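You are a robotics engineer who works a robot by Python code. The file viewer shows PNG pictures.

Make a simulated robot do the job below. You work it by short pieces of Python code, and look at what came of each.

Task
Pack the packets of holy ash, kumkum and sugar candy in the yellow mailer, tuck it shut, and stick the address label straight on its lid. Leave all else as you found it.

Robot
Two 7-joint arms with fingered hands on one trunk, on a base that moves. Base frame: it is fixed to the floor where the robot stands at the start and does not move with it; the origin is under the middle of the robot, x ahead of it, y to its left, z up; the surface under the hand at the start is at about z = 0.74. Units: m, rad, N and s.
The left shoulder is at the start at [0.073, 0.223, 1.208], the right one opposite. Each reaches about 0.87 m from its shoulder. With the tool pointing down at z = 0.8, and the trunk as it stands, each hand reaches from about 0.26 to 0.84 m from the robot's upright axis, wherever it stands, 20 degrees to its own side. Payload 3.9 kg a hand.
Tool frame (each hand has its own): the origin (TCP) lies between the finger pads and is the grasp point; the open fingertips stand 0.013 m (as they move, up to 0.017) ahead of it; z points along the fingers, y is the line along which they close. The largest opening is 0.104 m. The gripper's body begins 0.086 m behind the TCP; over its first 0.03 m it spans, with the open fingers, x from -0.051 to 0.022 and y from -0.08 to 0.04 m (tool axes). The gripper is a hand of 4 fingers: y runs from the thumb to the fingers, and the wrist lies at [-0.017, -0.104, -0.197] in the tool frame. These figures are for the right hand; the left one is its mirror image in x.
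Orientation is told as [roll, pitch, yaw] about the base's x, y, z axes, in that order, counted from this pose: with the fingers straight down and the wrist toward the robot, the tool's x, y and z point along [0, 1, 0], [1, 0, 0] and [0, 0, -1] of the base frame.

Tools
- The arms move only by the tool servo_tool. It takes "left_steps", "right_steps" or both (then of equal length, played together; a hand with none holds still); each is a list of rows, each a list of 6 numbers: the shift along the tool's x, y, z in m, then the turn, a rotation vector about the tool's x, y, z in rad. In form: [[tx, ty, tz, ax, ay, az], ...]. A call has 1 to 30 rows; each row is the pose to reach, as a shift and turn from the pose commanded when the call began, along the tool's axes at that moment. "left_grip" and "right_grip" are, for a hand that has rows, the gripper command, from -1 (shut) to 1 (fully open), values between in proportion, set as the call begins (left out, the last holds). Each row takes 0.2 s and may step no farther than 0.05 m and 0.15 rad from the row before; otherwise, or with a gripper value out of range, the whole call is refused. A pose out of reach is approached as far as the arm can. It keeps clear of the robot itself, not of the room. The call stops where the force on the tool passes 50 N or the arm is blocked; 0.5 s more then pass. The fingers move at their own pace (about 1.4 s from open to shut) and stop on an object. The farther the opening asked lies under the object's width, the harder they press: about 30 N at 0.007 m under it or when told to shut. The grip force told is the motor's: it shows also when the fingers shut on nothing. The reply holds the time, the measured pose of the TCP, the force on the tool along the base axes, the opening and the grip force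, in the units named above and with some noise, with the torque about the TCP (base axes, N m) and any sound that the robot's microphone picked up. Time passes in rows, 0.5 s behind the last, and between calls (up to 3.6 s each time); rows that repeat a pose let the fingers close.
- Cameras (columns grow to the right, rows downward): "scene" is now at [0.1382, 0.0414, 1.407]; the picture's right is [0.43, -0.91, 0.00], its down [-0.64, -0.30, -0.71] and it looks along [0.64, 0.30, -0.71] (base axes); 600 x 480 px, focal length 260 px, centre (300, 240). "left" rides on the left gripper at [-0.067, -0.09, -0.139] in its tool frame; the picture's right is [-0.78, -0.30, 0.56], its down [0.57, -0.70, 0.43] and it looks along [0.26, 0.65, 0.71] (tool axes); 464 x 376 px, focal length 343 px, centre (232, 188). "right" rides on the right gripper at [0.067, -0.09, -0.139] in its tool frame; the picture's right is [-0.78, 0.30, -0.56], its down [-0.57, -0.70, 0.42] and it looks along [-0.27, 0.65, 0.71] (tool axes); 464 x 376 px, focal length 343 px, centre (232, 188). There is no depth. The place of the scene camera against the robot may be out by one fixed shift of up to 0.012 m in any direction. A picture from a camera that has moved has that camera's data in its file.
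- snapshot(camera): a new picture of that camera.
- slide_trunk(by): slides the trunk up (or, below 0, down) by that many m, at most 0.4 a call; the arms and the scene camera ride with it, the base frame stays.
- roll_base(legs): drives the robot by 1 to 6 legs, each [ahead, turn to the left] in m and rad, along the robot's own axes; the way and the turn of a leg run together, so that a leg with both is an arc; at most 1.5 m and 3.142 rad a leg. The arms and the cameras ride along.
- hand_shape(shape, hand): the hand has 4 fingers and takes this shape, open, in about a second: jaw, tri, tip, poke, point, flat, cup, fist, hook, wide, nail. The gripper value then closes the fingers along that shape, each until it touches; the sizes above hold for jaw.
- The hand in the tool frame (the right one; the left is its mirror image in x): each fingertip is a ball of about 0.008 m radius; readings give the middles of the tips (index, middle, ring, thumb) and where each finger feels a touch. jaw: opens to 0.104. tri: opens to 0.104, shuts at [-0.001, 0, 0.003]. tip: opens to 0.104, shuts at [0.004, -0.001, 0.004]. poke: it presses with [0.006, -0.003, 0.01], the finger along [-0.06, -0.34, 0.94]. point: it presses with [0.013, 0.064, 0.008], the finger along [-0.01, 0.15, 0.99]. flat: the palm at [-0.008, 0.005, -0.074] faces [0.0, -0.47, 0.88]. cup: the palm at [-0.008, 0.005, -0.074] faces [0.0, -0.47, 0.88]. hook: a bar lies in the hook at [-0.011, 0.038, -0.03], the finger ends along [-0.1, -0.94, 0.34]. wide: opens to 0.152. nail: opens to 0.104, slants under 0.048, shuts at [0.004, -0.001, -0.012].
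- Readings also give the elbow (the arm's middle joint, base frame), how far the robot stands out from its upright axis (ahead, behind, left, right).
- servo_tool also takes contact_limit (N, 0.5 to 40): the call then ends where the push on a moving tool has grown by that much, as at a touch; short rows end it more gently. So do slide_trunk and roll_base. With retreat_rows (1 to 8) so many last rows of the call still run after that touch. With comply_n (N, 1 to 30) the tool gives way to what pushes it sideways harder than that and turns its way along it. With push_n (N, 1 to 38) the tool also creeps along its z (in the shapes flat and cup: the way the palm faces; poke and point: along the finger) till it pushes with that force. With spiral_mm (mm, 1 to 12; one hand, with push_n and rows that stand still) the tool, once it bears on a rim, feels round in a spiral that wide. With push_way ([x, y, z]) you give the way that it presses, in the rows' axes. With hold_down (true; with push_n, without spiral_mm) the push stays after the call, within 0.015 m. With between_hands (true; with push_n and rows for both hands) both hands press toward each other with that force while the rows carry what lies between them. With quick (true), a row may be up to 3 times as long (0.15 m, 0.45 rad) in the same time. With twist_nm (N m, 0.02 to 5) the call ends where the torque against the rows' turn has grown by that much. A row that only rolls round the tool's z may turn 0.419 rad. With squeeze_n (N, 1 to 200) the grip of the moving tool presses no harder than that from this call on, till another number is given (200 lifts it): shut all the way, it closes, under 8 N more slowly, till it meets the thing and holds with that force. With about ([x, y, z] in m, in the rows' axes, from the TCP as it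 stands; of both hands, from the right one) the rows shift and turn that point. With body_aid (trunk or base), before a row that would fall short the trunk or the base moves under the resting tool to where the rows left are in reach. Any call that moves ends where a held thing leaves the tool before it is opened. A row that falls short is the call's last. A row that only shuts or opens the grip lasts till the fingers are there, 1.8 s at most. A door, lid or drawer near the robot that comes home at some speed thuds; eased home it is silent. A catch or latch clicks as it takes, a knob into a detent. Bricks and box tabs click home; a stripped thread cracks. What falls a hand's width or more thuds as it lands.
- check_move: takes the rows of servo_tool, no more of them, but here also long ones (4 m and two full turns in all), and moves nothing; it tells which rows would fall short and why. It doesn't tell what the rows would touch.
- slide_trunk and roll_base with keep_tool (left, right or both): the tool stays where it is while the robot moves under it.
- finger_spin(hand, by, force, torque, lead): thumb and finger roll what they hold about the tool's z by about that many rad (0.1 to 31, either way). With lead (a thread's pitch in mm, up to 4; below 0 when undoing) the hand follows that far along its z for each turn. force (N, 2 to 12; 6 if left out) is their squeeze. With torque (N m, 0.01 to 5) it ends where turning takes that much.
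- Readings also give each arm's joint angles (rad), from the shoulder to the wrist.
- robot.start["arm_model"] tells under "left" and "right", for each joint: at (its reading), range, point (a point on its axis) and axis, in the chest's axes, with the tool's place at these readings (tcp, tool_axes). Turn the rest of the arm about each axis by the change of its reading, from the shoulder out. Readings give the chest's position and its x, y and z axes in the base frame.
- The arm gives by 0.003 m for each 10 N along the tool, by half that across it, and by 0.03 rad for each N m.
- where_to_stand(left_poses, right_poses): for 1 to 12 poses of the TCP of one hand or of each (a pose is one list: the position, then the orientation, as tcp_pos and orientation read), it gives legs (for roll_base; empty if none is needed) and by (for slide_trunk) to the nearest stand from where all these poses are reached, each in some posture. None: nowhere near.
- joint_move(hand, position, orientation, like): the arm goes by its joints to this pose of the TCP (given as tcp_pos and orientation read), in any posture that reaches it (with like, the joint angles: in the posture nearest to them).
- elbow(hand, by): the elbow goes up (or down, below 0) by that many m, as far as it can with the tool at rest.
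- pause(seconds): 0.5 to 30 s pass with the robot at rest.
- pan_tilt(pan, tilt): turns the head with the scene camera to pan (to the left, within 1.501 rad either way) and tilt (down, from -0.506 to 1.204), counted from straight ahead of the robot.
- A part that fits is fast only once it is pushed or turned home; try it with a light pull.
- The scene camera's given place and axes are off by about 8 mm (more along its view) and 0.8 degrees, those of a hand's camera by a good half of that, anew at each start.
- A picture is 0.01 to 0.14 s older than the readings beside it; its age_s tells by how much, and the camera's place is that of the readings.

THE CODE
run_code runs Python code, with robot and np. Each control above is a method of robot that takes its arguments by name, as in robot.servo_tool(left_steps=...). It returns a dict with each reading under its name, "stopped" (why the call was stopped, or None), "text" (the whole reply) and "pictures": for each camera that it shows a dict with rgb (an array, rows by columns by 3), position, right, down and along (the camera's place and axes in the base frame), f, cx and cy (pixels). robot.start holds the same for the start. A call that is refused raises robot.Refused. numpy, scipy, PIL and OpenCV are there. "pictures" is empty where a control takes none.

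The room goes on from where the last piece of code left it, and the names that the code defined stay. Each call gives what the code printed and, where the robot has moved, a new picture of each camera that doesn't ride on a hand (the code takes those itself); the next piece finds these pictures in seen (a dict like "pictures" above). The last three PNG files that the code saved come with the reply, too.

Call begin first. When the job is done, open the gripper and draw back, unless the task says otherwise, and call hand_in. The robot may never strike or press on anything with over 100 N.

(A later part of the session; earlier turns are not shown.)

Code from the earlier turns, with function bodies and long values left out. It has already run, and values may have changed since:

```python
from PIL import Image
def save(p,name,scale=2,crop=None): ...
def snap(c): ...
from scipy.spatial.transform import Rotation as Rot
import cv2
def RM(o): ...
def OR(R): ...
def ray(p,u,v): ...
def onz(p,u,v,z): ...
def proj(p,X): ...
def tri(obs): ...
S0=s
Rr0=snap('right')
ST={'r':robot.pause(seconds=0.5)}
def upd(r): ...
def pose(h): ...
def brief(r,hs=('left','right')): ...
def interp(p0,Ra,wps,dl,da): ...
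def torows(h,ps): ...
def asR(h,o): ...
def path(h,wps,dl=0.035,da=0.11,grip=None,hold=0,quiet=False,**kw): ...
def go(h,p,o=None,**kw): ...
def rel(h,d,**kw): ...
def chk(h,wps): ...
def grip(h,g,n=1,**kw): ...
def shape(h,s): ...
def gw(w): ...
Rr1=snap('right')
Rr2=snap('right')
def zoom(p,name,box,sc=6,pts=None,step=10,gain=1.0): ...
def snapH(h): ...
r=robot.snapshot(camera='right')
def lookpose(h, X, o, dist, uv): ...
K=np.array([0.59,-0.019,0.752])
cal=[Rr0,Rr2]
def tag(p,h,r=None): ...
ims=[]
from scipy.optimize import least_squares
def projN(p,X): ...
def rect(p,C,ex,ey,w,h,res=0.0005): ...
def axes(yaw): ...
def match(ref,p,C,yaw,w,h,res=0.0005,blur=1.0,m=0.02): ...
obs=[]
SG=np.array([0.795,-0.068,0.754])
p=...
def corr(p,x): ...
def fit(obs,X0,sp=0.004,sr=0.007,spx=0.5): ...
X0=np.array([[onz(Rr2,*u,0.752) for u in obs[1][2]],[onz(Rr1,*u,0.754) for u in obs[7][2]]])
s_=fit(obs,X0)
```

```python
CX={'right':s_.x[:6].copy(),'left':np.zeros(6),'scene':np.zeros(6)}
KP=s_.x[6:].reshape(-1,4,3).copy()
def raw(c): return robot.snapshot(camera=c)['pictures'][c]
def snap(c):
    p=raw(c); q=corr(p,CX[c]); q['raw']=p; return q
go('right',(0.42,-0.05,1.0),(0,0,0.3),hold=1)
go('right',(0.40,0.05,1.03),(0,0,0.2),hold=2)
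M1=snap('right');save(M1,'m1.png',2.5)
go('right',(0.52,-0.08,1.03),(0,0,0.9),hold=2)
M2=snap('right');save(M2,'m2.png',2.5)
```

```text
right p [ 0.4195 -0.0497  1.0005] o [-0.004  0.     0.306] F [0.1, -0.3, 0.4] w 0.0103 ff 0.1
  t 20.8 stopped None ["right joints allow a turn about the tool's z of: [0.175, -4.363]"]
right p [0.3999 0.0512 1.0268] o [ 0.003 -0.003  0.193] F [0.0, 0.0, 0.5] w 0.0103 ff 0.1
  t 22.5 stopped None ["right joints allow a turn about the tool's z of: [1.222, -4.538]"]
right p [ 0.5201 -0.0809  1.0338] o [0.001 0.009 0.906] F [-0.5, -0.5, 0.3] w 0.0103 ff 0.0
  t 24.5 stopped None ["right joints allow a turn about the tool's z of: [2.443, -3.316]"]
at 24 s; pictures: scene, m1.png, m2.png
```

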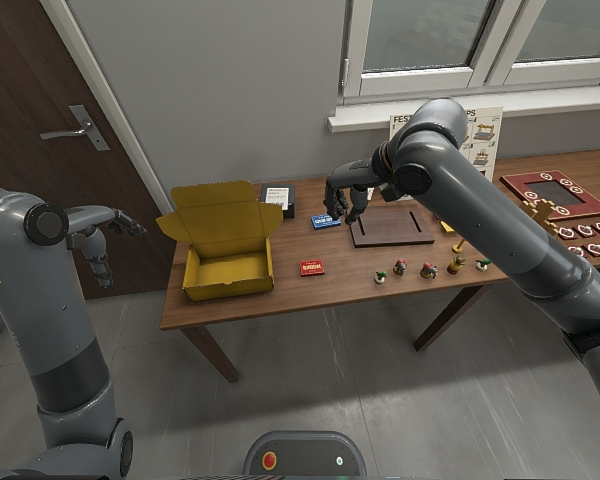

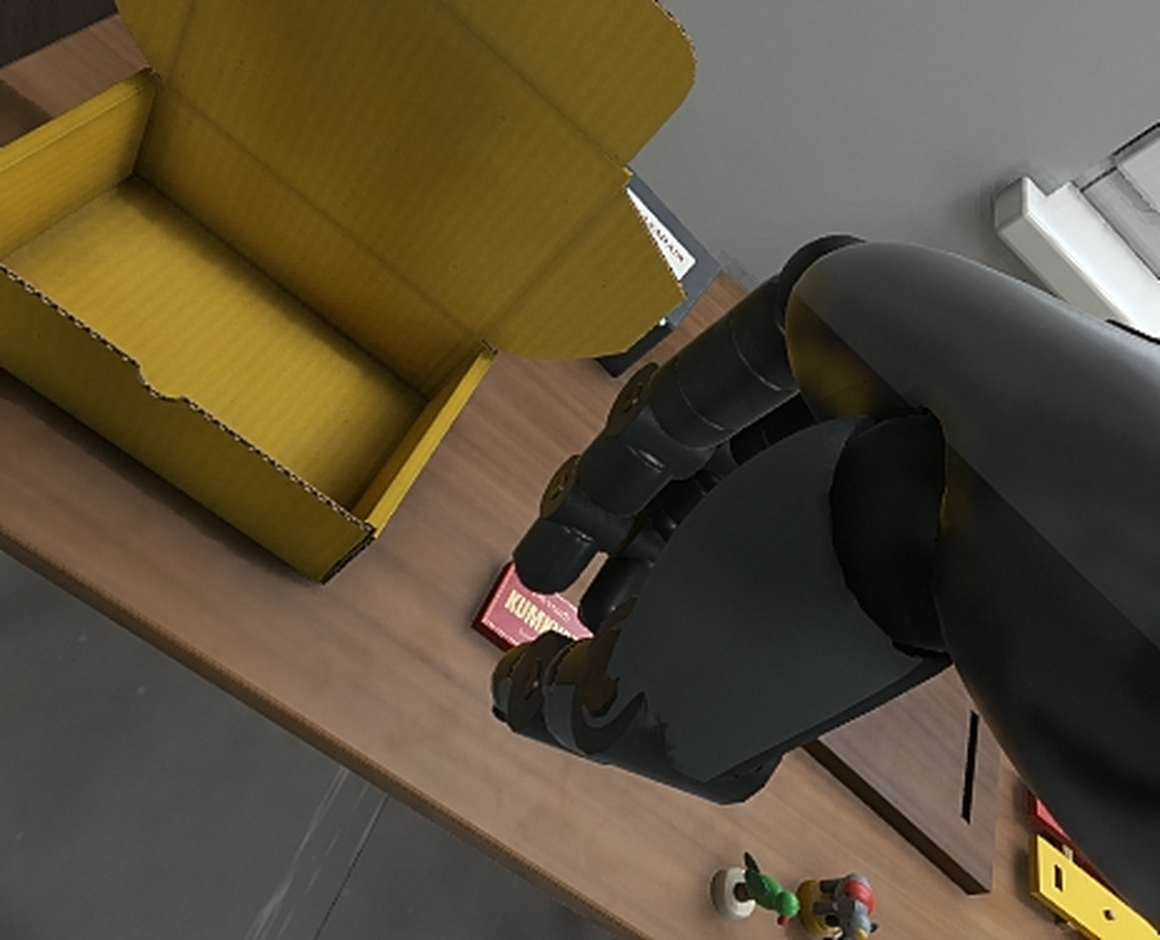

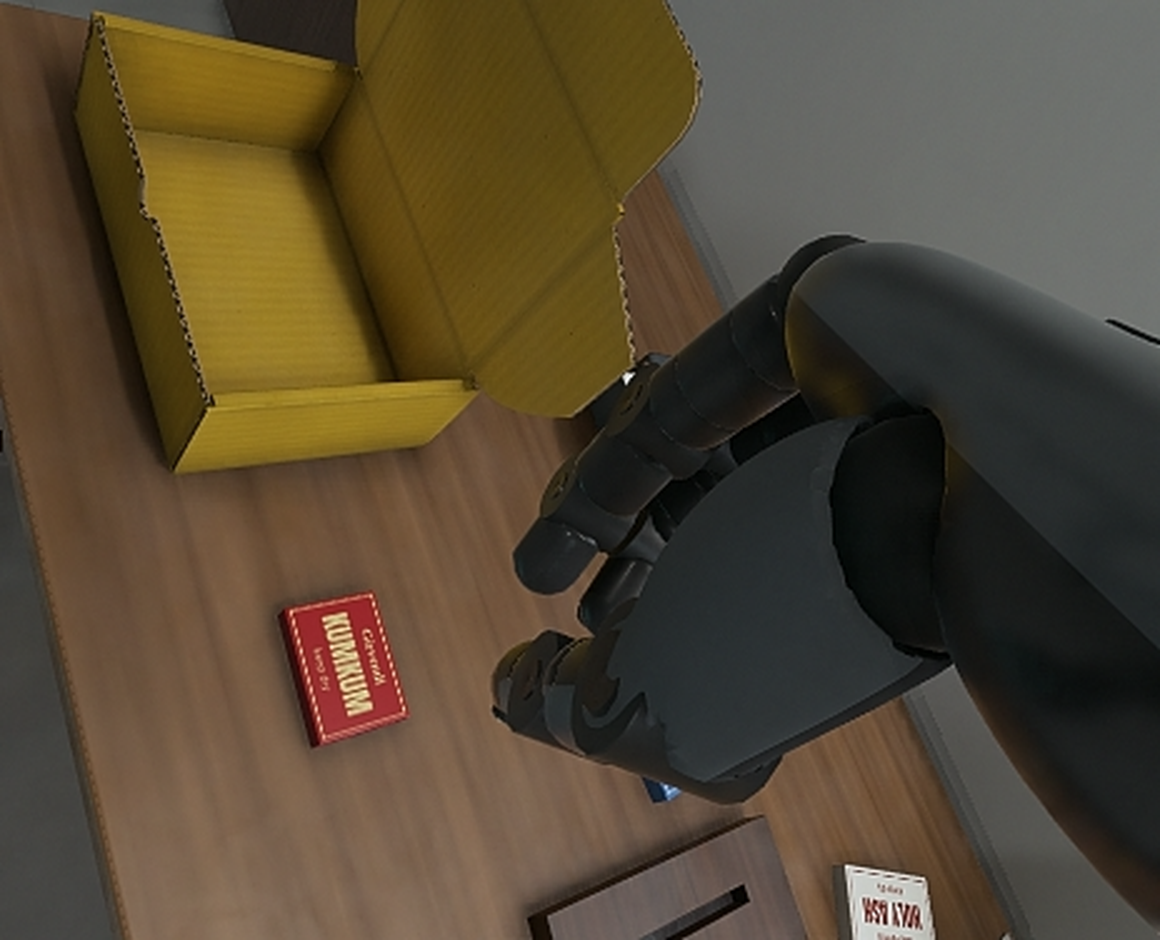

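```python
def T2(p,a,q,b,s=2.5):
    X,e=tri([(p,a[0]/s,a[1]/s),(q,b[0]/s,b[1]/s)]); return X,e
PT={}
for n,a,b in [('FRb',(322,583),(173,472)),('FRt',(372,538),(207,407)),('BRt',(496,352),(477,392)),('BLt_in',(156,82),(357,78)),('BLfloor',(135,175),(318,151)),('lidR',(628,174),(621,209)),('notchR',(183,398),(153,219)),('notchL',(137,364),(142,175))]:
    X,e=T2(M1,a,M2,b); PT[n]=X; print(n,X,e)
print('FLb',onz(M2,75/2.5,112/2.5,0.74),'BRb',onz(M2,428/2.5,445/2.5,0.74),'FRb',onz(M2,173/2.5,472/2.5,0.74),onz(M1,322/2.5,583/2.5,0.74))
zt=PT['FRt'][2]
print('FLt',onz(M2,95/2.5,13/2.5,zt))
c3=corr(cal[4],CX['right'])
print('wingtipR',tri([(M1,686/2.5,296/2.5),(c3,353/1.5,(728-564)/1.5)]), 'lidR',tri([(M1,628/2.5,174/2.5),(c3,331/1.5,(622-564)/1.5)]))
zoom(S0,'s.png',(150,170,340,310),7,pts=list(PT.values())+list(KP.reshape(-1,3)))
```

```text
FRb [0.5183 0.0879 0.7461] [array([-0.2,  0.6]), array([ 0.6, -0.4])]
FRt [0.517  0.0875 0.8152] [array([ 0.1, -0.2]), array([-0.2,  0.1])]
BRt [0.6654 0.1109 0.814 ] [array([-0.3,  0.6]), array([ 0.6, -0.4])]
BLt_in [0.6271 0.3326 0.8147] [array([ 0. , -0.1]), array([-0.,  0.])]
BLfloor [0.6225 0.3259 0.7531] [array([ 0.2, -0.5]), array([-0.3,  0.2])]
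lidR [0.6614 0.1228 0.9596] [array([ 0. , -0.1]), array([-0.,  0.])]
notchR [0.5014 0.1893 0.8159] [array([-0.2,  0.5]), array([ 0.5, -0.3])]
notchL [0.4968 0.2115 0.8194] [array([-0. ,  0.1]), array([ 0.1, -0.1])]
FLb [0.4818 0.3211 0.74  ] BRb [0.6701 0.1135 0.74  ] FRb [0.519  0.0903 0.74  ] [0.5223 0.0882 0.74  ]
FLt [0.4811 0.3174 0.8152]
wingtipR (array([0.6746, 0.0613, 0.9293]), [array([ 0.1, -0.1]), array([-0.2,  0.1])]) lidR (array([0.6644, 0.123 , 0.9575]), [array([-0.1,  0.1]), array([ 0.2, -0.1])])
at 24 s; pictures: s.png
```

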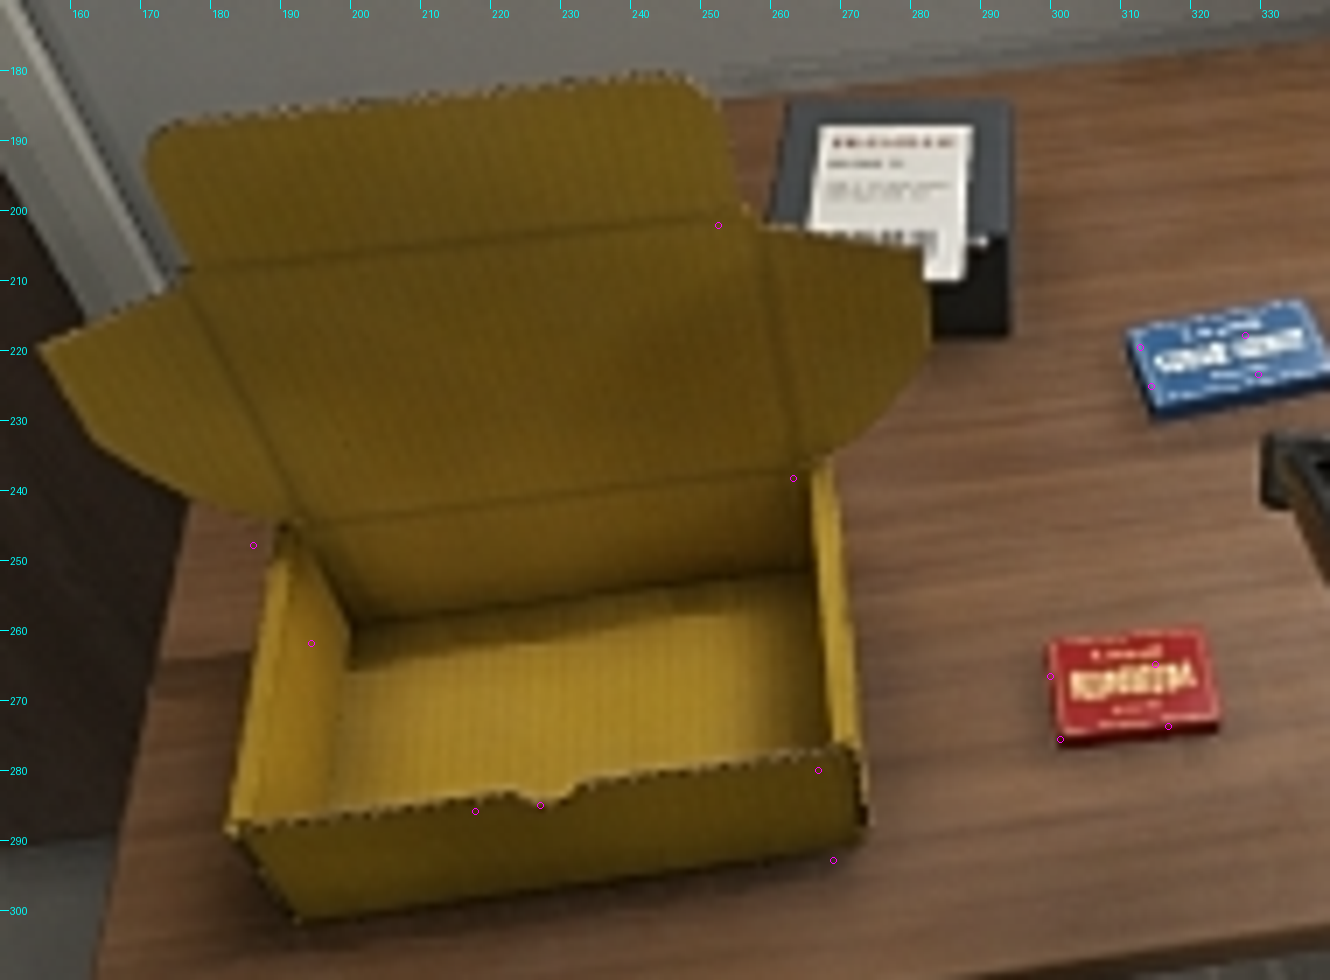

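```python
cc,uvk=match(corr(cal[1],CX['right']),S0,KP[0].mean(0),0.135,0.066,0.047,blur=4,m=0.03); print(cc,uvk)
def sp(x,y): return (150+x/7,170+y/7)
sc=[((0.520,0.089,0.74),sp(862,842)),((0.4818,0.3211,0.74),sp(298,922)),((0.518,0.088,0.813),sp(858,750)),((0.4811,0.3174,0.813),sp(226,830)),((0.6654,0.1109,0.813),sp(831,456)),((0.663,0.123,0.958),sp(750,208)),((0.6746,0.0613,0.9293),sp(924,256)),(KP[0].mean(0),sp(1131,681)),(KP[1].mean(0),sp(1231,353))]
def res(x): return np.r_[x[:3]/0.008,x[3:]/0.014,np.concatenate([proj(corr(S0,x),X)-uv for X,uv in sc])/0.6]
ss=least_squares(res,np.zeros(6),x_scale=0.01);print(ss.x,np.round(ss.fun[6:]*0.6,1))
CX['scene']=ss.x.copy()
S0c=corr(S0,ss.x)
c2=corr(cal[2],CX['right'])
for u in [(353,10),(389,37),(376,78),(337,47)]: print('ash',onz(c2,u[0]/1.5,u[1]/1.5,0.753))
for u in [(1100,118),(1172,130),(1156,200),(1079,188)]: print('ashS',onz(S0c,140+u[0]/5,160+u[1]/5,0.753))
print('stand card',onz(S0c,140+1158/5,160+65/5,0.74),onz(S0c,388,200,0.74),'wall',onz(S0c,300,179,0.74),'sill',onz(S0c,330,125,0.9))
print(robot.where_to_stand(right_poses=[[0.96,-0.245,0.76,0,0,0.0],[0.96,-0.245,0.9,0,0,0.0],[0.58,0.2,0.8,0,0,0.5]])['text'])
```

```text
0.9354366643375687 [[303.347  263.9616]
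 [318.6886 262.2989]
 [320.3293 271.0396]
 [304.5728 272.7951]]
[ 0.0017  0.0028 -0.011  -0.0053 -0.0187 -0.001 ] [ 0.6 -0.1 -1.5 -0.1 -0.9 -0.1  0.9  0.  -0.5  1.2  0.7  0.7  0.1 -0.9
  1.   0.2 -0.4 -0.9]
ash [ 1.0027 -0.2311  0.753 ]
ash [ 0.9895 -0.2836  0.753 ]
ash [ 0.8994 -0.2484  0.753 ]
ash [ 0.9185 -0.1985  0.753 ]
ashS [ 1.0087 -0.2267  0.753 ]
ashS [ 0.9926 -0.2825  0.753 ]
ashS [ 0.9061 -0.2553  0.753 ]
ashS [ 0.9204 -0.1984  0.753 ]
stand card [ 1.1013 -0.2919  0.74  ] [ 0.9213 -0.3255  0.74  ] wall [1.0594 0.0196 0.74  ] sill [ 1.2133 -0.1062  0.9   ]
legs: [[0.3, 0.0], [0.0, 0.262]]
by: 0.0
at 24 s; pictures: scene
```

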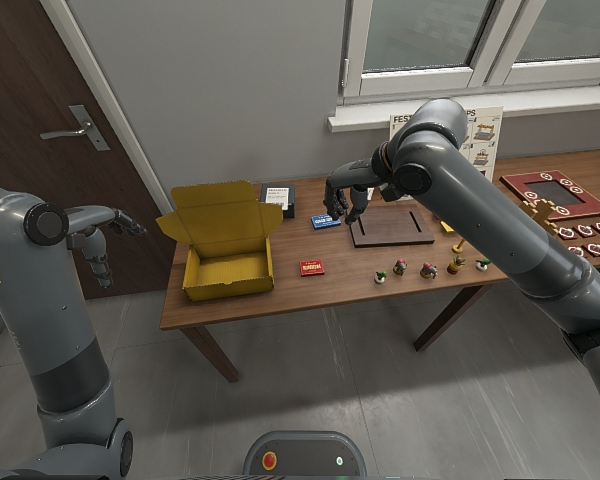

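```python
print('leg',onz(S0c,235,381,0))
chk('left',[((0.30,0.52,1.05),(0,0,0.6))])
go('left',(0.30,0.52,1.05),(0,0,0.6))
go('right',(0.52,-0.18,1.0),(0,0,-0.2))
r=upd(robot.roll_base(legs=[[0.24,0]])); print(r['text'])
A1=snap('right');save(A1,'r.png',2.5)
```

```text
leg [0.4433 0.3391 0.    ]
left hand would fall short: row 1 (row 1: joint 4, 6 at its end (1 is at the shoulder); short by 0.223 m and 0.593 rad; another posture of the arm reaches the last pose; with body_aid the robot looks for a place from which the rows are in reach)
left fingertips at the last pose, as now bent (base frame): [[0.355, 0.543, 1.047], [0.343, 0.562, 1.046], [0.329, 0.582, 1.05], [0.25, 0.485, 1.049]]
left p [0.4259 0.3375 1.0276] o [-0.002  0.002  0.013] F [-0.6, 0.3, -0.1] w 0.1037 ff 0.1
  t 25.0 stopped None ['left hand out of reach, approached as far as the arm can: row 1 (row 1: joint 4, 6 at its end (1 is at the shoulder); short by 0.027 m and 0.07 rad)', "left joints allow a turn about the tool's z of: [3.84, -0.175]"]
right p [ 0.521 -0.18   0.999] o [ 0.007 -0.002 -0.202] F [0.5, 0.7, -0.4] w 0.0103 ff 0.2
  t 27.6 stopped None ["right joints allow a turn about the tool's z of: [1.396, -4.363]"]
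t: 29.2
left_tcp_pos: [0.6747, 0.3367, 1.0258]
left_orientation: [-0.001, 0.006, 0.013]
left_contact_force: [1.1, 0.1, 0.3]
left_torque: [0.02, 0.04, 0.03]
left_grip_width: 0.1037
left_finger_force: 0.0
left_shape: jaw
left_fingertips: [[-0.0125, 0.0589, 0.0029], [0.0113, 0.0602, 0.0044], [0.0348, 0.0598, 0.0002], [0.0009, -0.0606, 0.0005]]
left_joint angles: [0.122, 0.241, 0.283, 2.51, 0.353, -2.014, 0.065]
left_elbow: [0.3773, 0.2967, 0.9321]
right_tcp_pos: [0.7674, -0.1803, 0.9964]
right_orientation: [0.004, 0.003, -0.199]
right_contact_force: [0.3, 0.8, 0.8]
right_torque: [-0.02, 0.02, 0.05]
right_grip_width: 0.0103
right_finger_force: 0.0
right_shape: jaw
right_fingertips: [[0.0079, 0.0125, 0.0039], [-0.0109, 0.0129, 0.004], [-0.0308, 0.0132, 0.0009], [0.0006, -0.0138, 0.0028]]
right_joint angles: [0.447, 0.831, -0.534, 2.311, 0.443, -1.745, 1.124]
right_elbow: [0.4571, -0.413, 1.0352]
trunk travel left (down, up): [-0.66, 0.28]
robot x, y, heading: [0.2422, -0.0033, -0.001]
stands out: [0.577, 0.235, 0.388, 0.492]
chest position: [0.2474, -0.0011, 1.2079]
chest axes: [[1.0, -0.0002, -0.0038], [0.0002, 1.0, 0.0], [0.0038, 0.0, 1.0]]
head pan, tilt: [0.0, 0.85]
at 29 s; pictures: scene, r.png
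```

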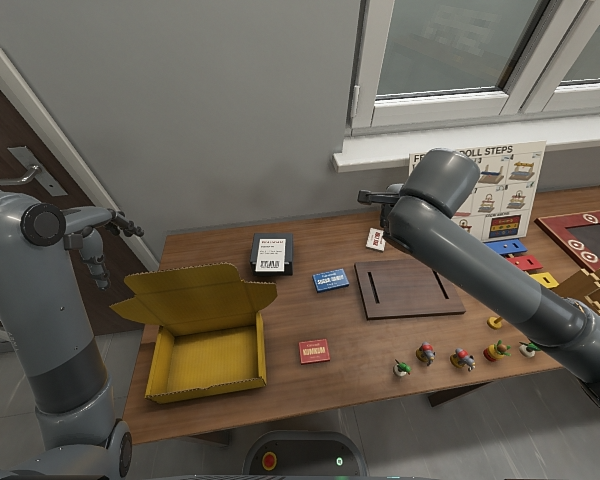

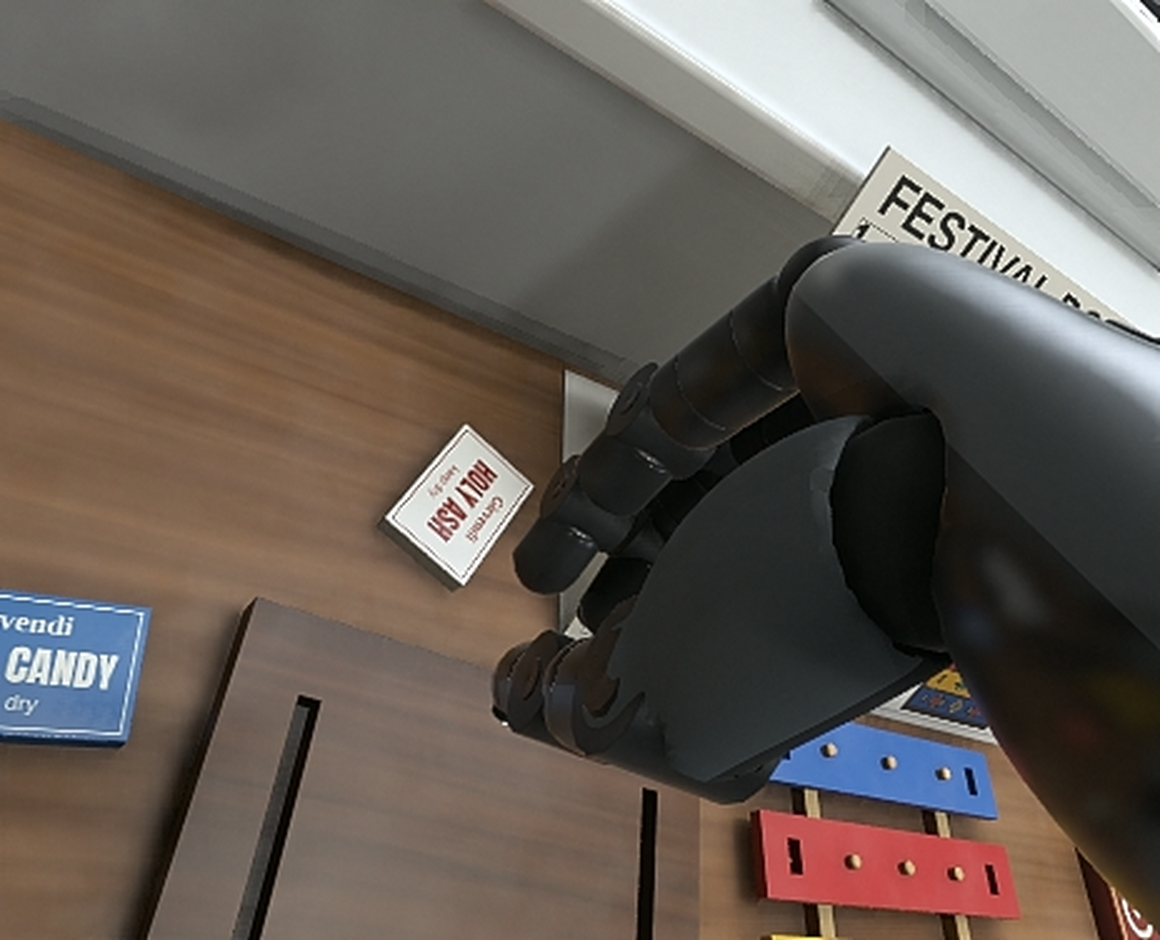

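```python
S1=snap('scene')
pts=[X for X,uv in sc]
zoom(S1,'s.png',(70,190,350,420),5,pts=pts)
save(snap('left'),'l.png')
class Short(Exception): pass
_path=path
def path(h,wps,allow=False,**kw):
    r=_path(h,wps,**kw)
    if not allow and ('out of reach' in r['text'] or (r['stopped'] and 'contact_limit' not in kw)): raise Short(r['stopped'] or 'out of reach')
    return r
for u in [(467,424),(535,485),(463,585),(383,516)]: print('ash',onz(A1,u[0]/2.5,u[1]/2.5,0.753))
print(tri([(A1,467/2.5,424/2.5),(c2,353/1.5,10/1.5)]),tri([(A1,463/2.5,585/2.5),(c2,376/1.5,78/1.5)]))
print('card top',tri([(A1,888/2.5,148/2.5),(S0c,390,115)]),'card base',onz(A1,562/2.5,635/2.5,0.74),onz(A1,565/2.5,370/2.5,0.74))
print('sill',tri([(S1,333,155),(S0c,328,118)]))
```

```text
ash [ 0.9997 -0.2309  0.753 ]
ash [ 0.982  -0.2823  0.753 ]
ash [ 0.9009 -0.2531  0.753 ]
ash [ 0.9193 -0.2006  0.753 ]
(array([ 0.9985, -0.2297,  0.755 ]), [array([-0.2, -0.4]), array([0.3, 0.3])]) (array([ 0.9034, -0.2529,  0.75  ]), [array([-0.7, -0.9]), array([0.7, 0.7])])
card top (array([ 1.0342, -0.2905,  1.0129]), [array([ 1.9, -3.5]), array([0.1, 1.2])]) card base [ 0.9039 -0.3248  0.74  ] [ 1.0929 -0.2927  0.74  ]
sill (array([ 1.0568, -0.0823,  0.9984]), [array([-0.1,  0. ]), array([ 0., -0.])])
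at 29 s; pictures: s.png, l.png
```

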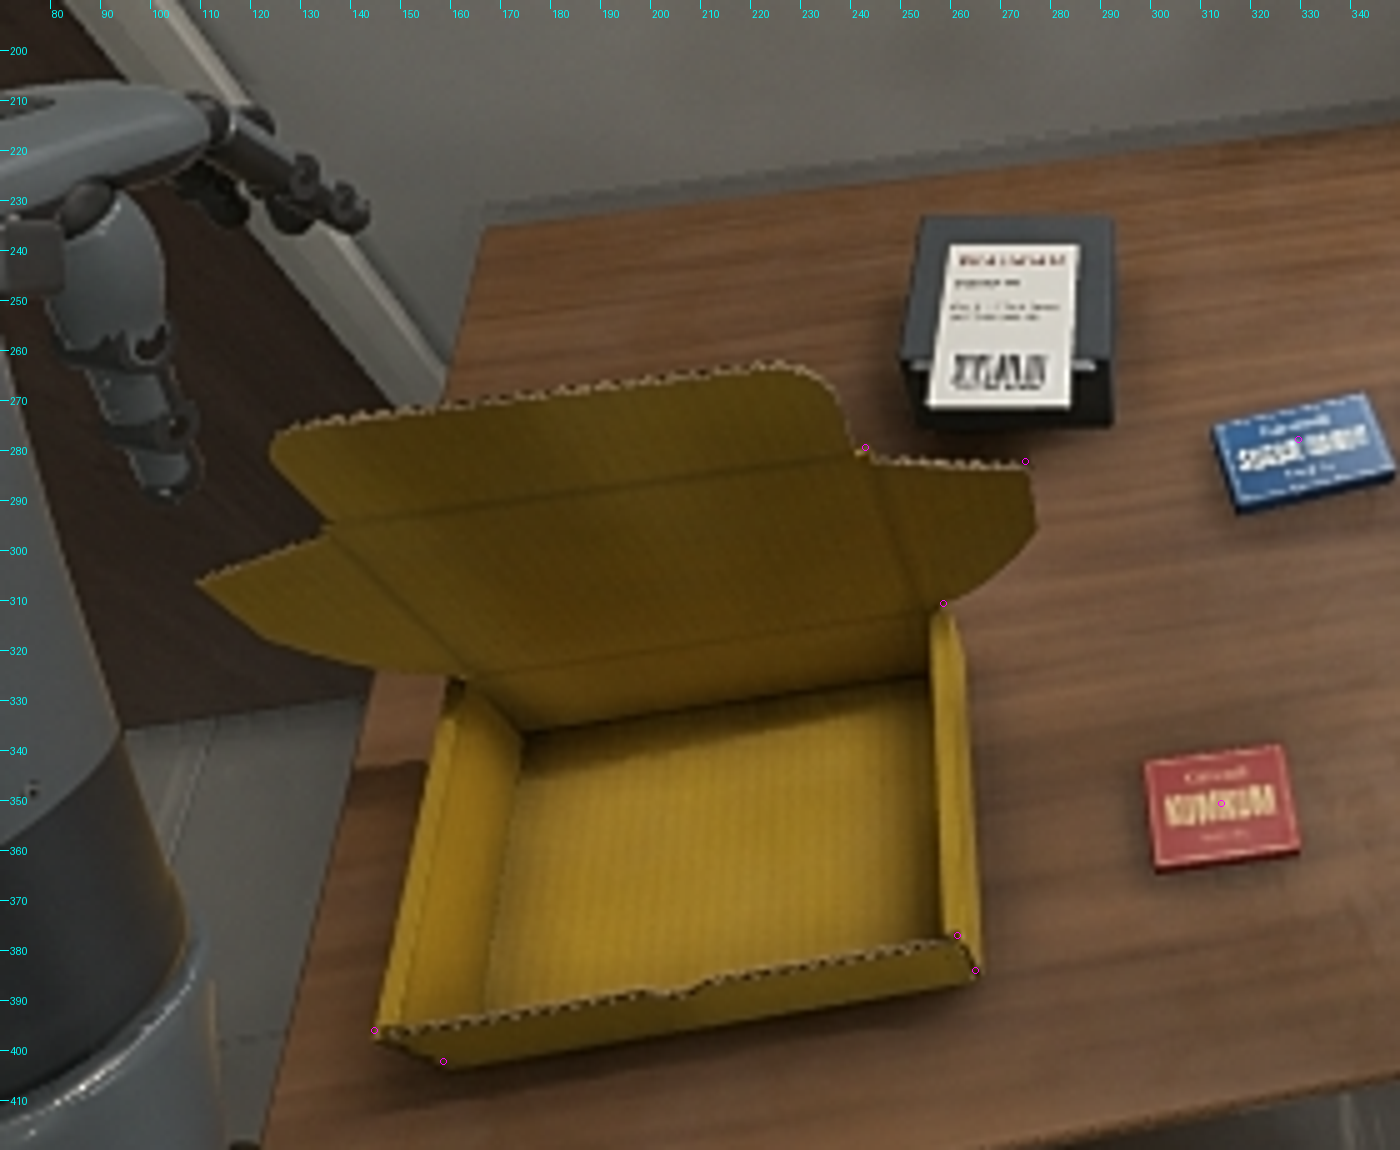

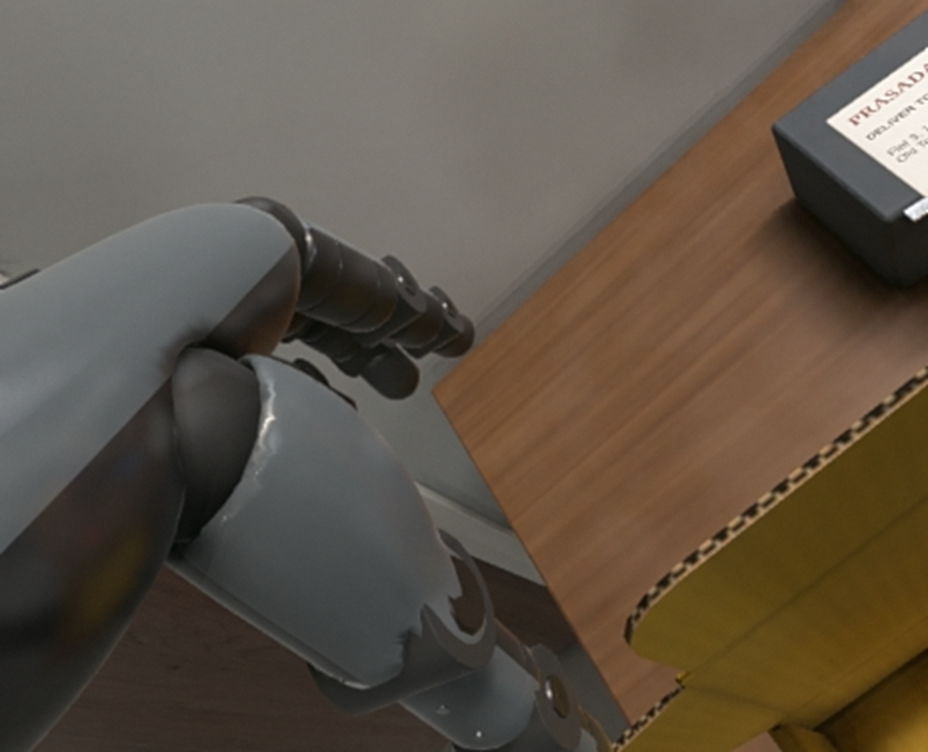

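```python
def reach(h,wps,dl=0.035,da=0.11):
    p0,Ra=pose(h)
    ps=interp(p0,Ra,[(q,asR(h,o)) for q,o in wps],0.08,0.25)[:30]
    t=robot.check_move(**{h+'_steps':torows(h,ps)})['text']
    print(h,t.split('\n')[0][:400]); return 'every row is in reach' in t
if reach('left',[((0.70,0.40,1.06),(0,-0.35,0)),((0.66,0.52,1.08),(0,-0.6,0.1))]):
    path('left',[((0.70,0.40,1.06),(0,-0.35,0)),((0.66,0.52,1.08),(0,-0.6,0.1))])
def Ryaw(yaw,pitch=0,roll=0): return RM((roll,pitch,yaw))
ya=-0.353
Rash=Ryaw(ya,0,-0.1)
Pash=np.array([0.9505,-0.2417,0])+0.007*np.array([-np.sin(ya),np.cos(ya),0])
w=[((0.86,-0.18,0.84),Rash),(Pash+[-0.01,0.015,0.795],Rash)]
if reach('right',w+[(Pash+[0,0,0.755],Rash)]):
    path('right',w[:1],grip=1)
    path('right',w[1:],dl=0.02,contact_limit=4)
A2=snap('right');save(A2,'r.png',2.5)
```

```text
left every row is in reach
left p [0.6551 0.5216 1.0829] o [-0.002 -0.606  0.098] F [-0.1, -0.5, -0.2] w 0.1037 ff 0.1
  t 31.3 stopped None ["left joints allow a turn about the tool's z of: [3.491, -4.538]"]
right every row is in reach
right p [ 0.8619 -0.1815  0.8407] o [-0.102  0.002 -0.349] F [-0.1, 0.5, -0.1] w 0.0972 ff 0.0
  t 33.0 stopped None ["right joints allow a turn about the tool's z of: [1.745, -2.618]"]
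right p [ 0.9412 -0.2198  0.794 ] o [-0.101  0.001 -0.36 ] F [-0.3, 0.1, 0.0] w 0.0972 ff 0.2
  t 37.5 stopped None ["right joints allow a turn about the tool's z of: [0.873, -1.571]"]
at 38 s; pictures: scene, r.png
```

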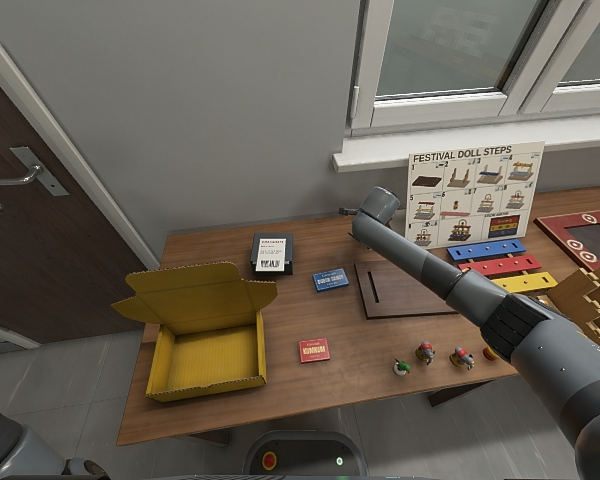

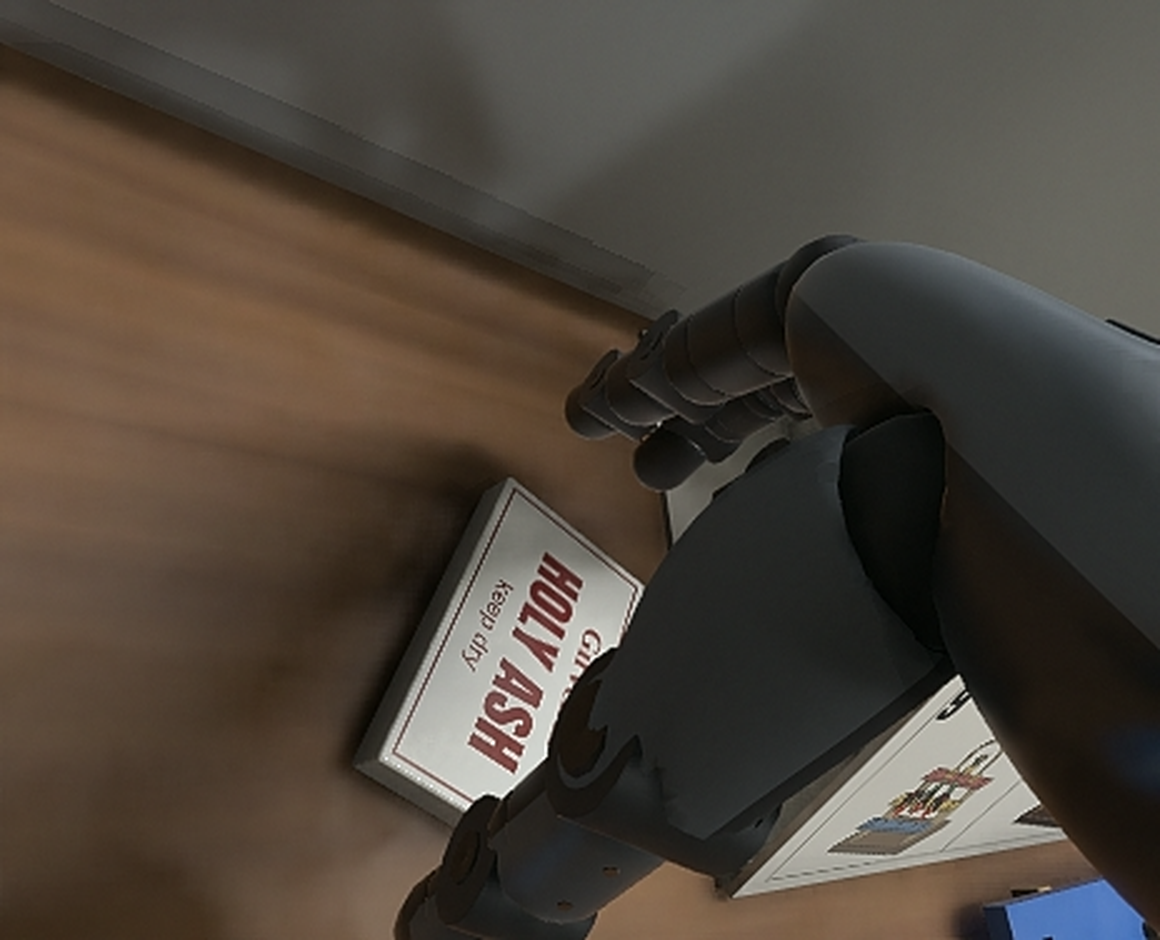

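```python
print(ST['r']['right_fingertips'])
print(tri([(A1,467/2.5,424/2.5),(A2,511/2.5,477/2.5),(c2,353/1.5,10/1.5)]),tri([(A1,383/2.5,516/2.5),(A2,377/2.5,758/2.5)]))
for u in [(511,477),(377,758)]: print(onz(A2,u[0]/2.5,u[1]/2.5,0.754))
print(onz(A2,354/2.5,766/2.5,0.7405))
r=grip('right',1,3); print(r['right_fingertips'])
```

```text
[[0.012, 0.0591, 0.0041], [-0.0109, 0.0602, 0.004], [-0.0349, 0.0606, 0.0009], [0.0011, -0.0596, 0.0015]]
(array([ 0.9942, -0.2281,  0.7575]), [array([-1. ,  0.6]), array([ 0.6, -2.2]), array([0.7, 0.3])]) (array([ 0.9147, -0.1986,  0.7606]), [array([0., 0.]), array([0.1, 0. ])])
[ 0.9947 -0.2301  0.754 ]
[ 0.9161 -0.2019  0.754 ]
[ 0.9164 -0.2034  0.7405]
right p [ 0.9414 -0.2202  0.7942] o [-0.101  0.001 -0.36 ] F [0.1, 0.2, 0.0] w 0.0972 ff 0.0
  t 40.3 stopped None ["right joints allow a turn about the tool's z of: [0.873, -1.571]"]
[[0.012, 0.0591, 0.0041], [-0.0109, 0.0602, 0.004], [-0.0349, 0.0606, 0.0009], [0.0011, -0.0596, 0.0015]]
at 40 s; pictures: scene
```

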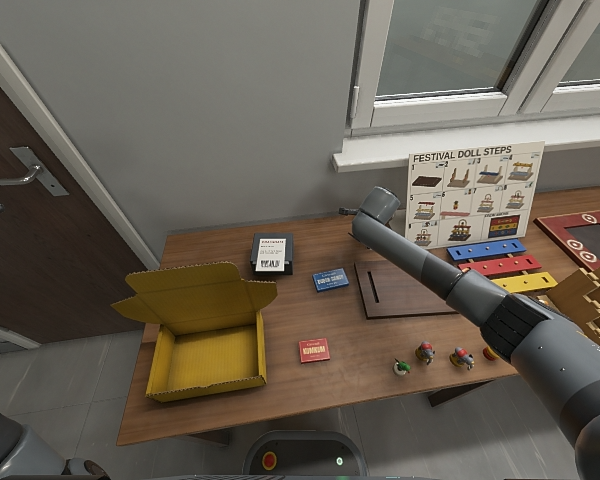

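```python
Rash=Ryaw(-0.345,0,-0.1)
go('right',(0.949,-0.234,0.78),Rash,dl=0.01,contact_limit=3)
r=go('right',(0.949,-0.234,0.751),Rash,dl=0.004,contact_limit=3)
A3=snap('right');save(A3,'r.png',2.5)
```

```text
right p [ 0.9496 -0.2344  0.781 ] o [-0.098 -0.007 -0.343] F [1.0, -0.2, 0.0] w 0.0972 ff 0.0
  t 43.6 stopped None ["right joints allow a turn about the tool's z of: [0.873, -1.396]"]
right p [ 0.9489 -0.2334  0.7518] o [-0.102 -0.002 -0.342] F [-0.2, -0.6, 0.5] w 0.0972 ff 0.0
  t 46.2 stopped stopped in row 8 (right hand): the force on the tool changed by as much as was asked; the commanded pose now lies on the row's line, as far along as the tool got ["right joints allow a turn about the tool's z of: [0.698, -1.222]", "stopped in row 8 (right hand): the force on the tool changed by as much as was asked; the commanded pose now lies on the row's line, as far along as the tool got", 'right_touch: [-, [-0.0065, 0.0632, 0.0131], -, -]']
at 46 s; pictures: scene, r.png
```

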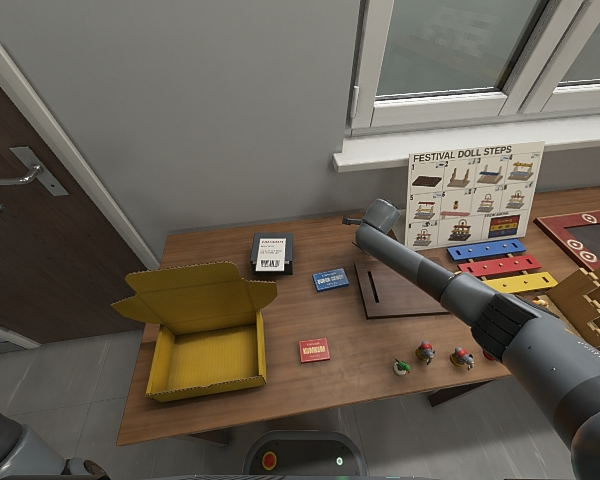

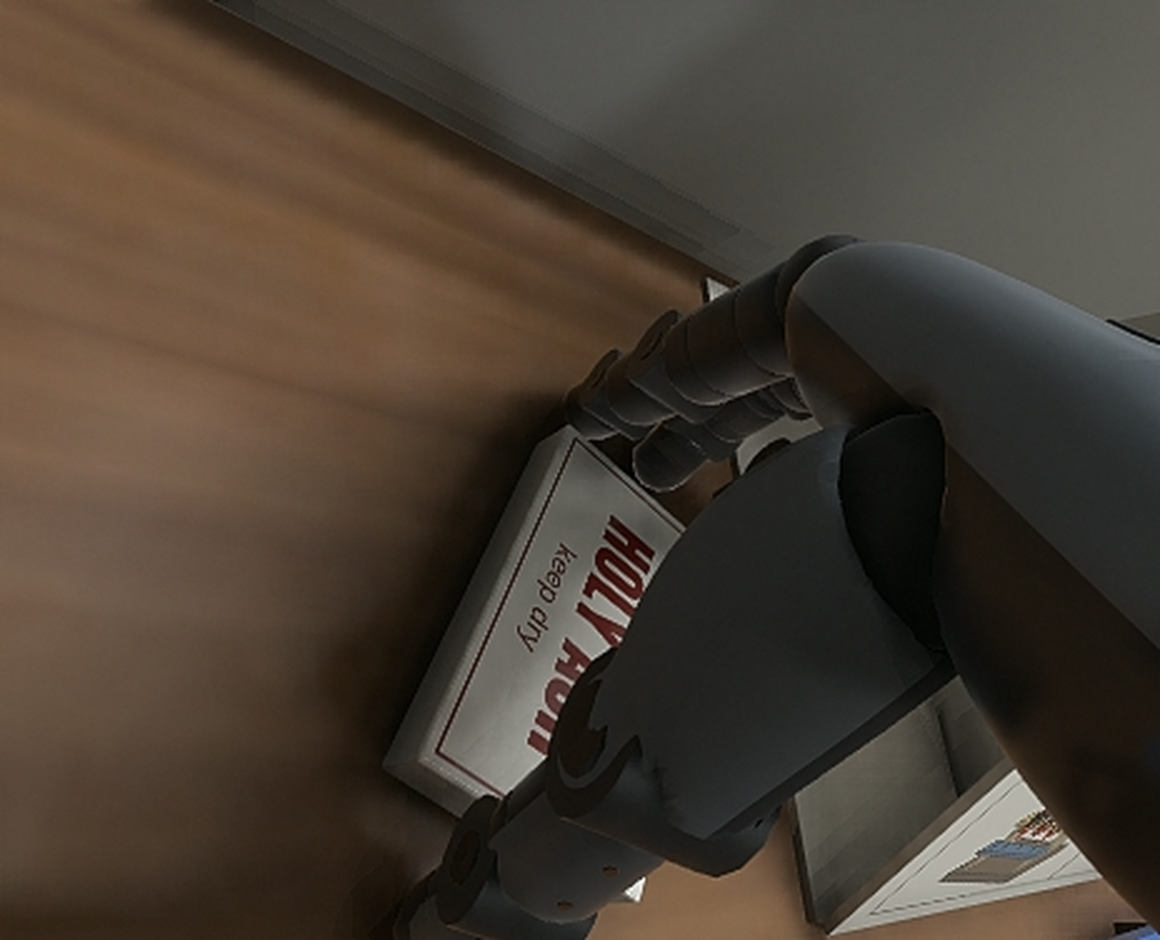

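```python
rel('right',(0,0,0.0015))
r=grip('right',gw(0.06),5,squeeze_n=10); print(r['right_fingertips'])
Pg,Rg=pose('right')
rel('right',(-0.003,0.005,0.03),dl=0.008)
A4=snap('right');save(A4,'r.png',2)
```

```text
right p [ 0.949  -0.2335  0.7537] o [-0.102  0.002 -0.341] F [-0.3, 0.1, 0.7] w 0.0972 ff 0.1
  t 49.0 stopped None ["right joints allow a turn about the tool's z of: [0.698, -1.222]"]
right p [ 0.9489 -0.2334  0.7538] o [-0.102  0.002 -0.343] F [-0.9, -0.1, 0.3] w 0.0809 ff 10.1
  t 50.8 stopped None ["right joints allow a turn about the tool's z of: [0.698, -1.222]", 'right_touch: [[0.0107, 0.0439, 0.0022], [-0.0113, 0.0443, 0.0045], [-0.0328, 0.0437, 0.0048], [-0.0001, -0.0399, 0.003]]']
[[0.0115, 0.0499, 0.0036], [-0.0106, 0.0496, 0.0047], [-0.0341, 0.0489, 0.0001], [0.0004, -0.0453, 0.0032]]
right p [ 0.9466 -0.2276  0.7834] o [-0.102  0.002 -0.341] F [-1.1, 0.0, 0.2] w 0.0813 ff 9.8
  t 52.1 stopped None ["right joints allow a turn about the tool's z of: [0.873, -1.396]", 'right_touch: [[0.0114, 0.0453, 0.0018], [-0.0115, 0.0439, 0.0034], [-0.0327, 0.0443, 0.0043], [-0.0007, -0.0395, 0.0027]]']
at 52 s; pictures: scene, r.png
```

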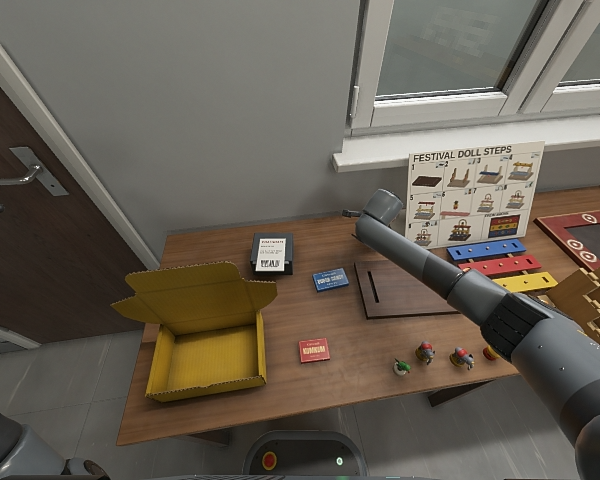

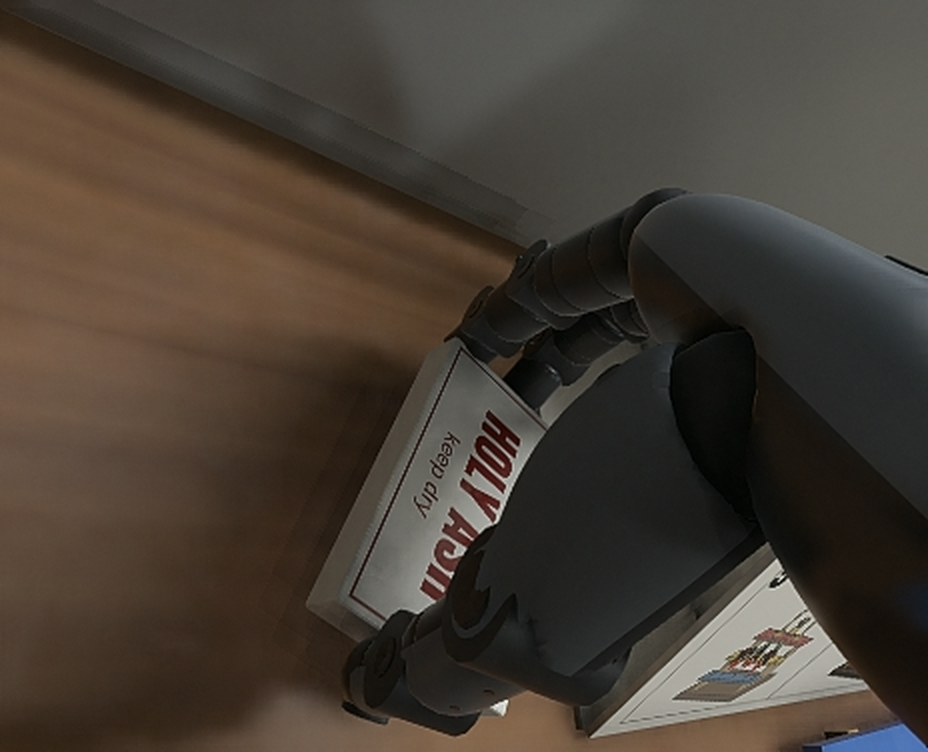

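```python
BY=0.155
U=np.array([np.cos(BY),np.sin(BY),0]);V=np.array([-np.sin(BY),np.cos(BY),0]);Z=np.array([0,0,1.])
BC=np.array([0.576,0.216,0])
def B(u,v,z): return BC+u*U+v*V+z*Z
path('right',[((0.88,-0.18,0.84),Rash),((0.80,-0.12,0.89),Ryaw(0.2,0,-0.1))])
r=upd(robot.roll_base(legs=[[-0.16,0]])); brief(r); print(r['robot x, y, heading'])
Rp=Ryaw(BY+np.pi/2,0,-0.1)
w=[((0.56,-0.08,0.88),Ryaw(1.2,0,-0.1)),(B(-0.03,-0.1,0.87),Rp),(B(-0.01,0,0.87),Rp)]
reach('right',w+[(B(0.01,0,0.76),Rp)])
```

```text
right p [ 0.7998 -0.1223  0.891 ] o [-0.098 -0.001  0.201] F [0.2, -0.5, -0.9] w 0.0782 ff 10.0
  t 54.1 stopped None ["right joints allow a turn about the tool's z of: [1.047, -3.84]", 'right_touch: [[0.0122, 0.0449, 0.0022], [-0.0112, 0.0439, 0.0041], [-0.0335, 0.0437, 0.0046], [0.0005, -0.0398, 0.003]]']
left p [0.4953 0.5207 1.0824] o [ 0.001 -0.606  0.099] F [-0.3, 0.2, 0.1] w 0.1037 ff 0.0
right p [ 0.6404 -0.1217  0.8898] o [-0.098  0.     0.199] F [0.3, -0.2, -0.8] w 0.0775 ff 9.7
  t 56.1 stopped None ['right_touch: [[0.0123, 0.0446, 0.0017], [-0.0104, 0.0454, 0.004], [-0.0331, 0.0439, 0.0044], [0.0003, -0.0401, 0.0026]]']
[0.0866, -0.007, 0.0]
right every row is in reach
at 56 s; pictures: scene
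```

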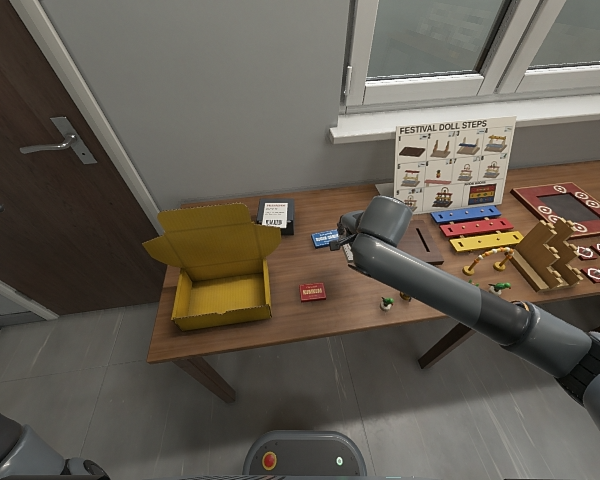

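```python
path('right',w,hold=1)
p=snap('right');save(p,'r.png',2)
zoom(snap('scene'),'s.png',(120,130,380,350),4)
```

```text
right p [0.5608 0.1199 0.8702] o [-0.096 -0.003  1.724] F [0.2, 0.5, 0.5] w 0.0605 ff 4.4
  t 60.0 stopped stopped in row 18 (right hand): the held thing left the tool; the commanded pose is now the measured one ["right joints allow a turn about the tool's z of: [2.094, -2.793]", 'stopped in row 18 (right hand): the held thing left the tool; the commanded pose is now the measured one']
Traceback (most recent call last):
  File "code19", line 2, in <module>
    path('right',w,hold=1)
    ~~~~^^^^^^^^^^^^^^^^^^
  File "code13", line 10, in path
    if not allow and ('out of reach' in r['text'] or (r['stopped'] and 'contact_limit' not in kw)): raise Short(r['stopped'] or 'out of reach')
                                                                                                    ^^^^^^^^^^^^^^^^^^^^^^^^^^^^^^^^^^^^^^^^^^^
Short: stopped in row 18 (right hand): the held thing left the tool; the commanded pose is now the measured one
at 60 s; pictures: scene
```

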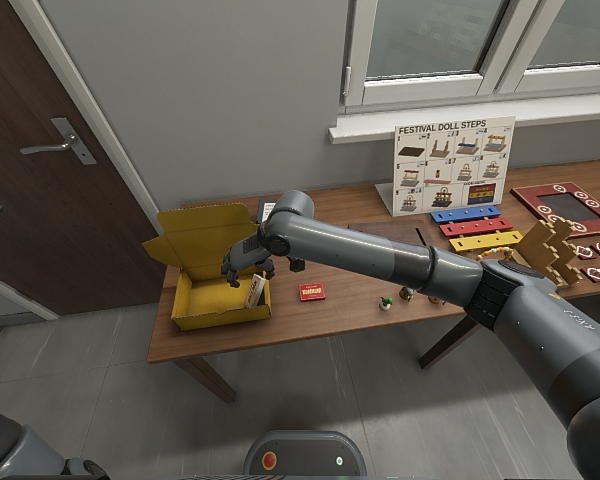

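```python
print(ST['r']['text'])
go('right',(0.50,0.02,0.95),(0,0,1.0),hold=1)
P1=snap('right');save(P1,'r.png',2.5)
S2=snap('scene');zoom(S2,'s.png',(130,190,340,350),6,pts=pts)
```

```text
t: 60.0
left_tcp_pos: [0.4949, 0.5174, 1.0842]
left_orientation: [0.004, -0.608, 0.098]
left_contact_force: [0.6, 0.1, -0.2]
left_torque: [0.03, -0.01, 0.01]
left_grip_width: 0.1037
left_finger_force: 0.0
left_shape: jaw
left_fingertips: [[-0.0125, 0.0589, 0.0029], [0.0113, 0.0602, 0.0044], [0.0348, 0.0598, 0.0002], [0.0009, -0.0606, 0.0005]]
left_joint angles: [0.007, 0.215, 0.984, 2.419, 0.888, -1.461, -0.349]
left_elbow: [0.172, 0.3102, 0.928]
right_tcp_pos: [0.5608, 0.1199, 0.8702]
right_orientation: [-0.096, -0.003, 1.724]
right_contact_force: [0.2, 0.5, 0.5]
right_torque: [0.05, 0.02, 0.03]
right_grip_width: 0.0605
right_finger_force: 4.4
right_shape: jaw
right_fingertips: [[0.0096, 0.0382, 0.0036], [-0.0104, 0.0403, 0.0031], [-0.0329, 0.0418, 0.0005], [0.0, -0.0381, 0.0036]]
right_joint angles: [0.915, 0.469, -1.096, 1.758, 1.222, -1.044, -0.48]
right_elbow: [0.4047, -0.2947, 1.0597]
right joints allow a turn about the tool's z of: [2.094, -2.793]
trunk travel left (down, up): [-0.658, 0.282]
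robot x, y, heading: [0.0866, -0.007, 0.0]
stands out: [0.534, 0.235, 0.567, 0.357]
chest position: [0.0835, -0.0029, 1.2054]
chest axes: [[1.0, -0.0004, 0.0002], [0.0004, 1.0, 0.0023], [-0.0002, -0.0023, 1.0]]
head pan, tilt: [0.0, 0.85]
stopped in row 18 (right hand): the held thing left the tool; the commanded pose is now the measured one
right p [0.4994 0.0226 0.9493] o [0.003 0.003 0.999] F [0.0, 0.0, -0.4] w 0.0594 ff 0.0
  t 62.1 stopped None ["right joints allow a turn about the tool's z of: [1.047, -3.84]"]
at 62 s; pictures: scene, r.png, s.png
```

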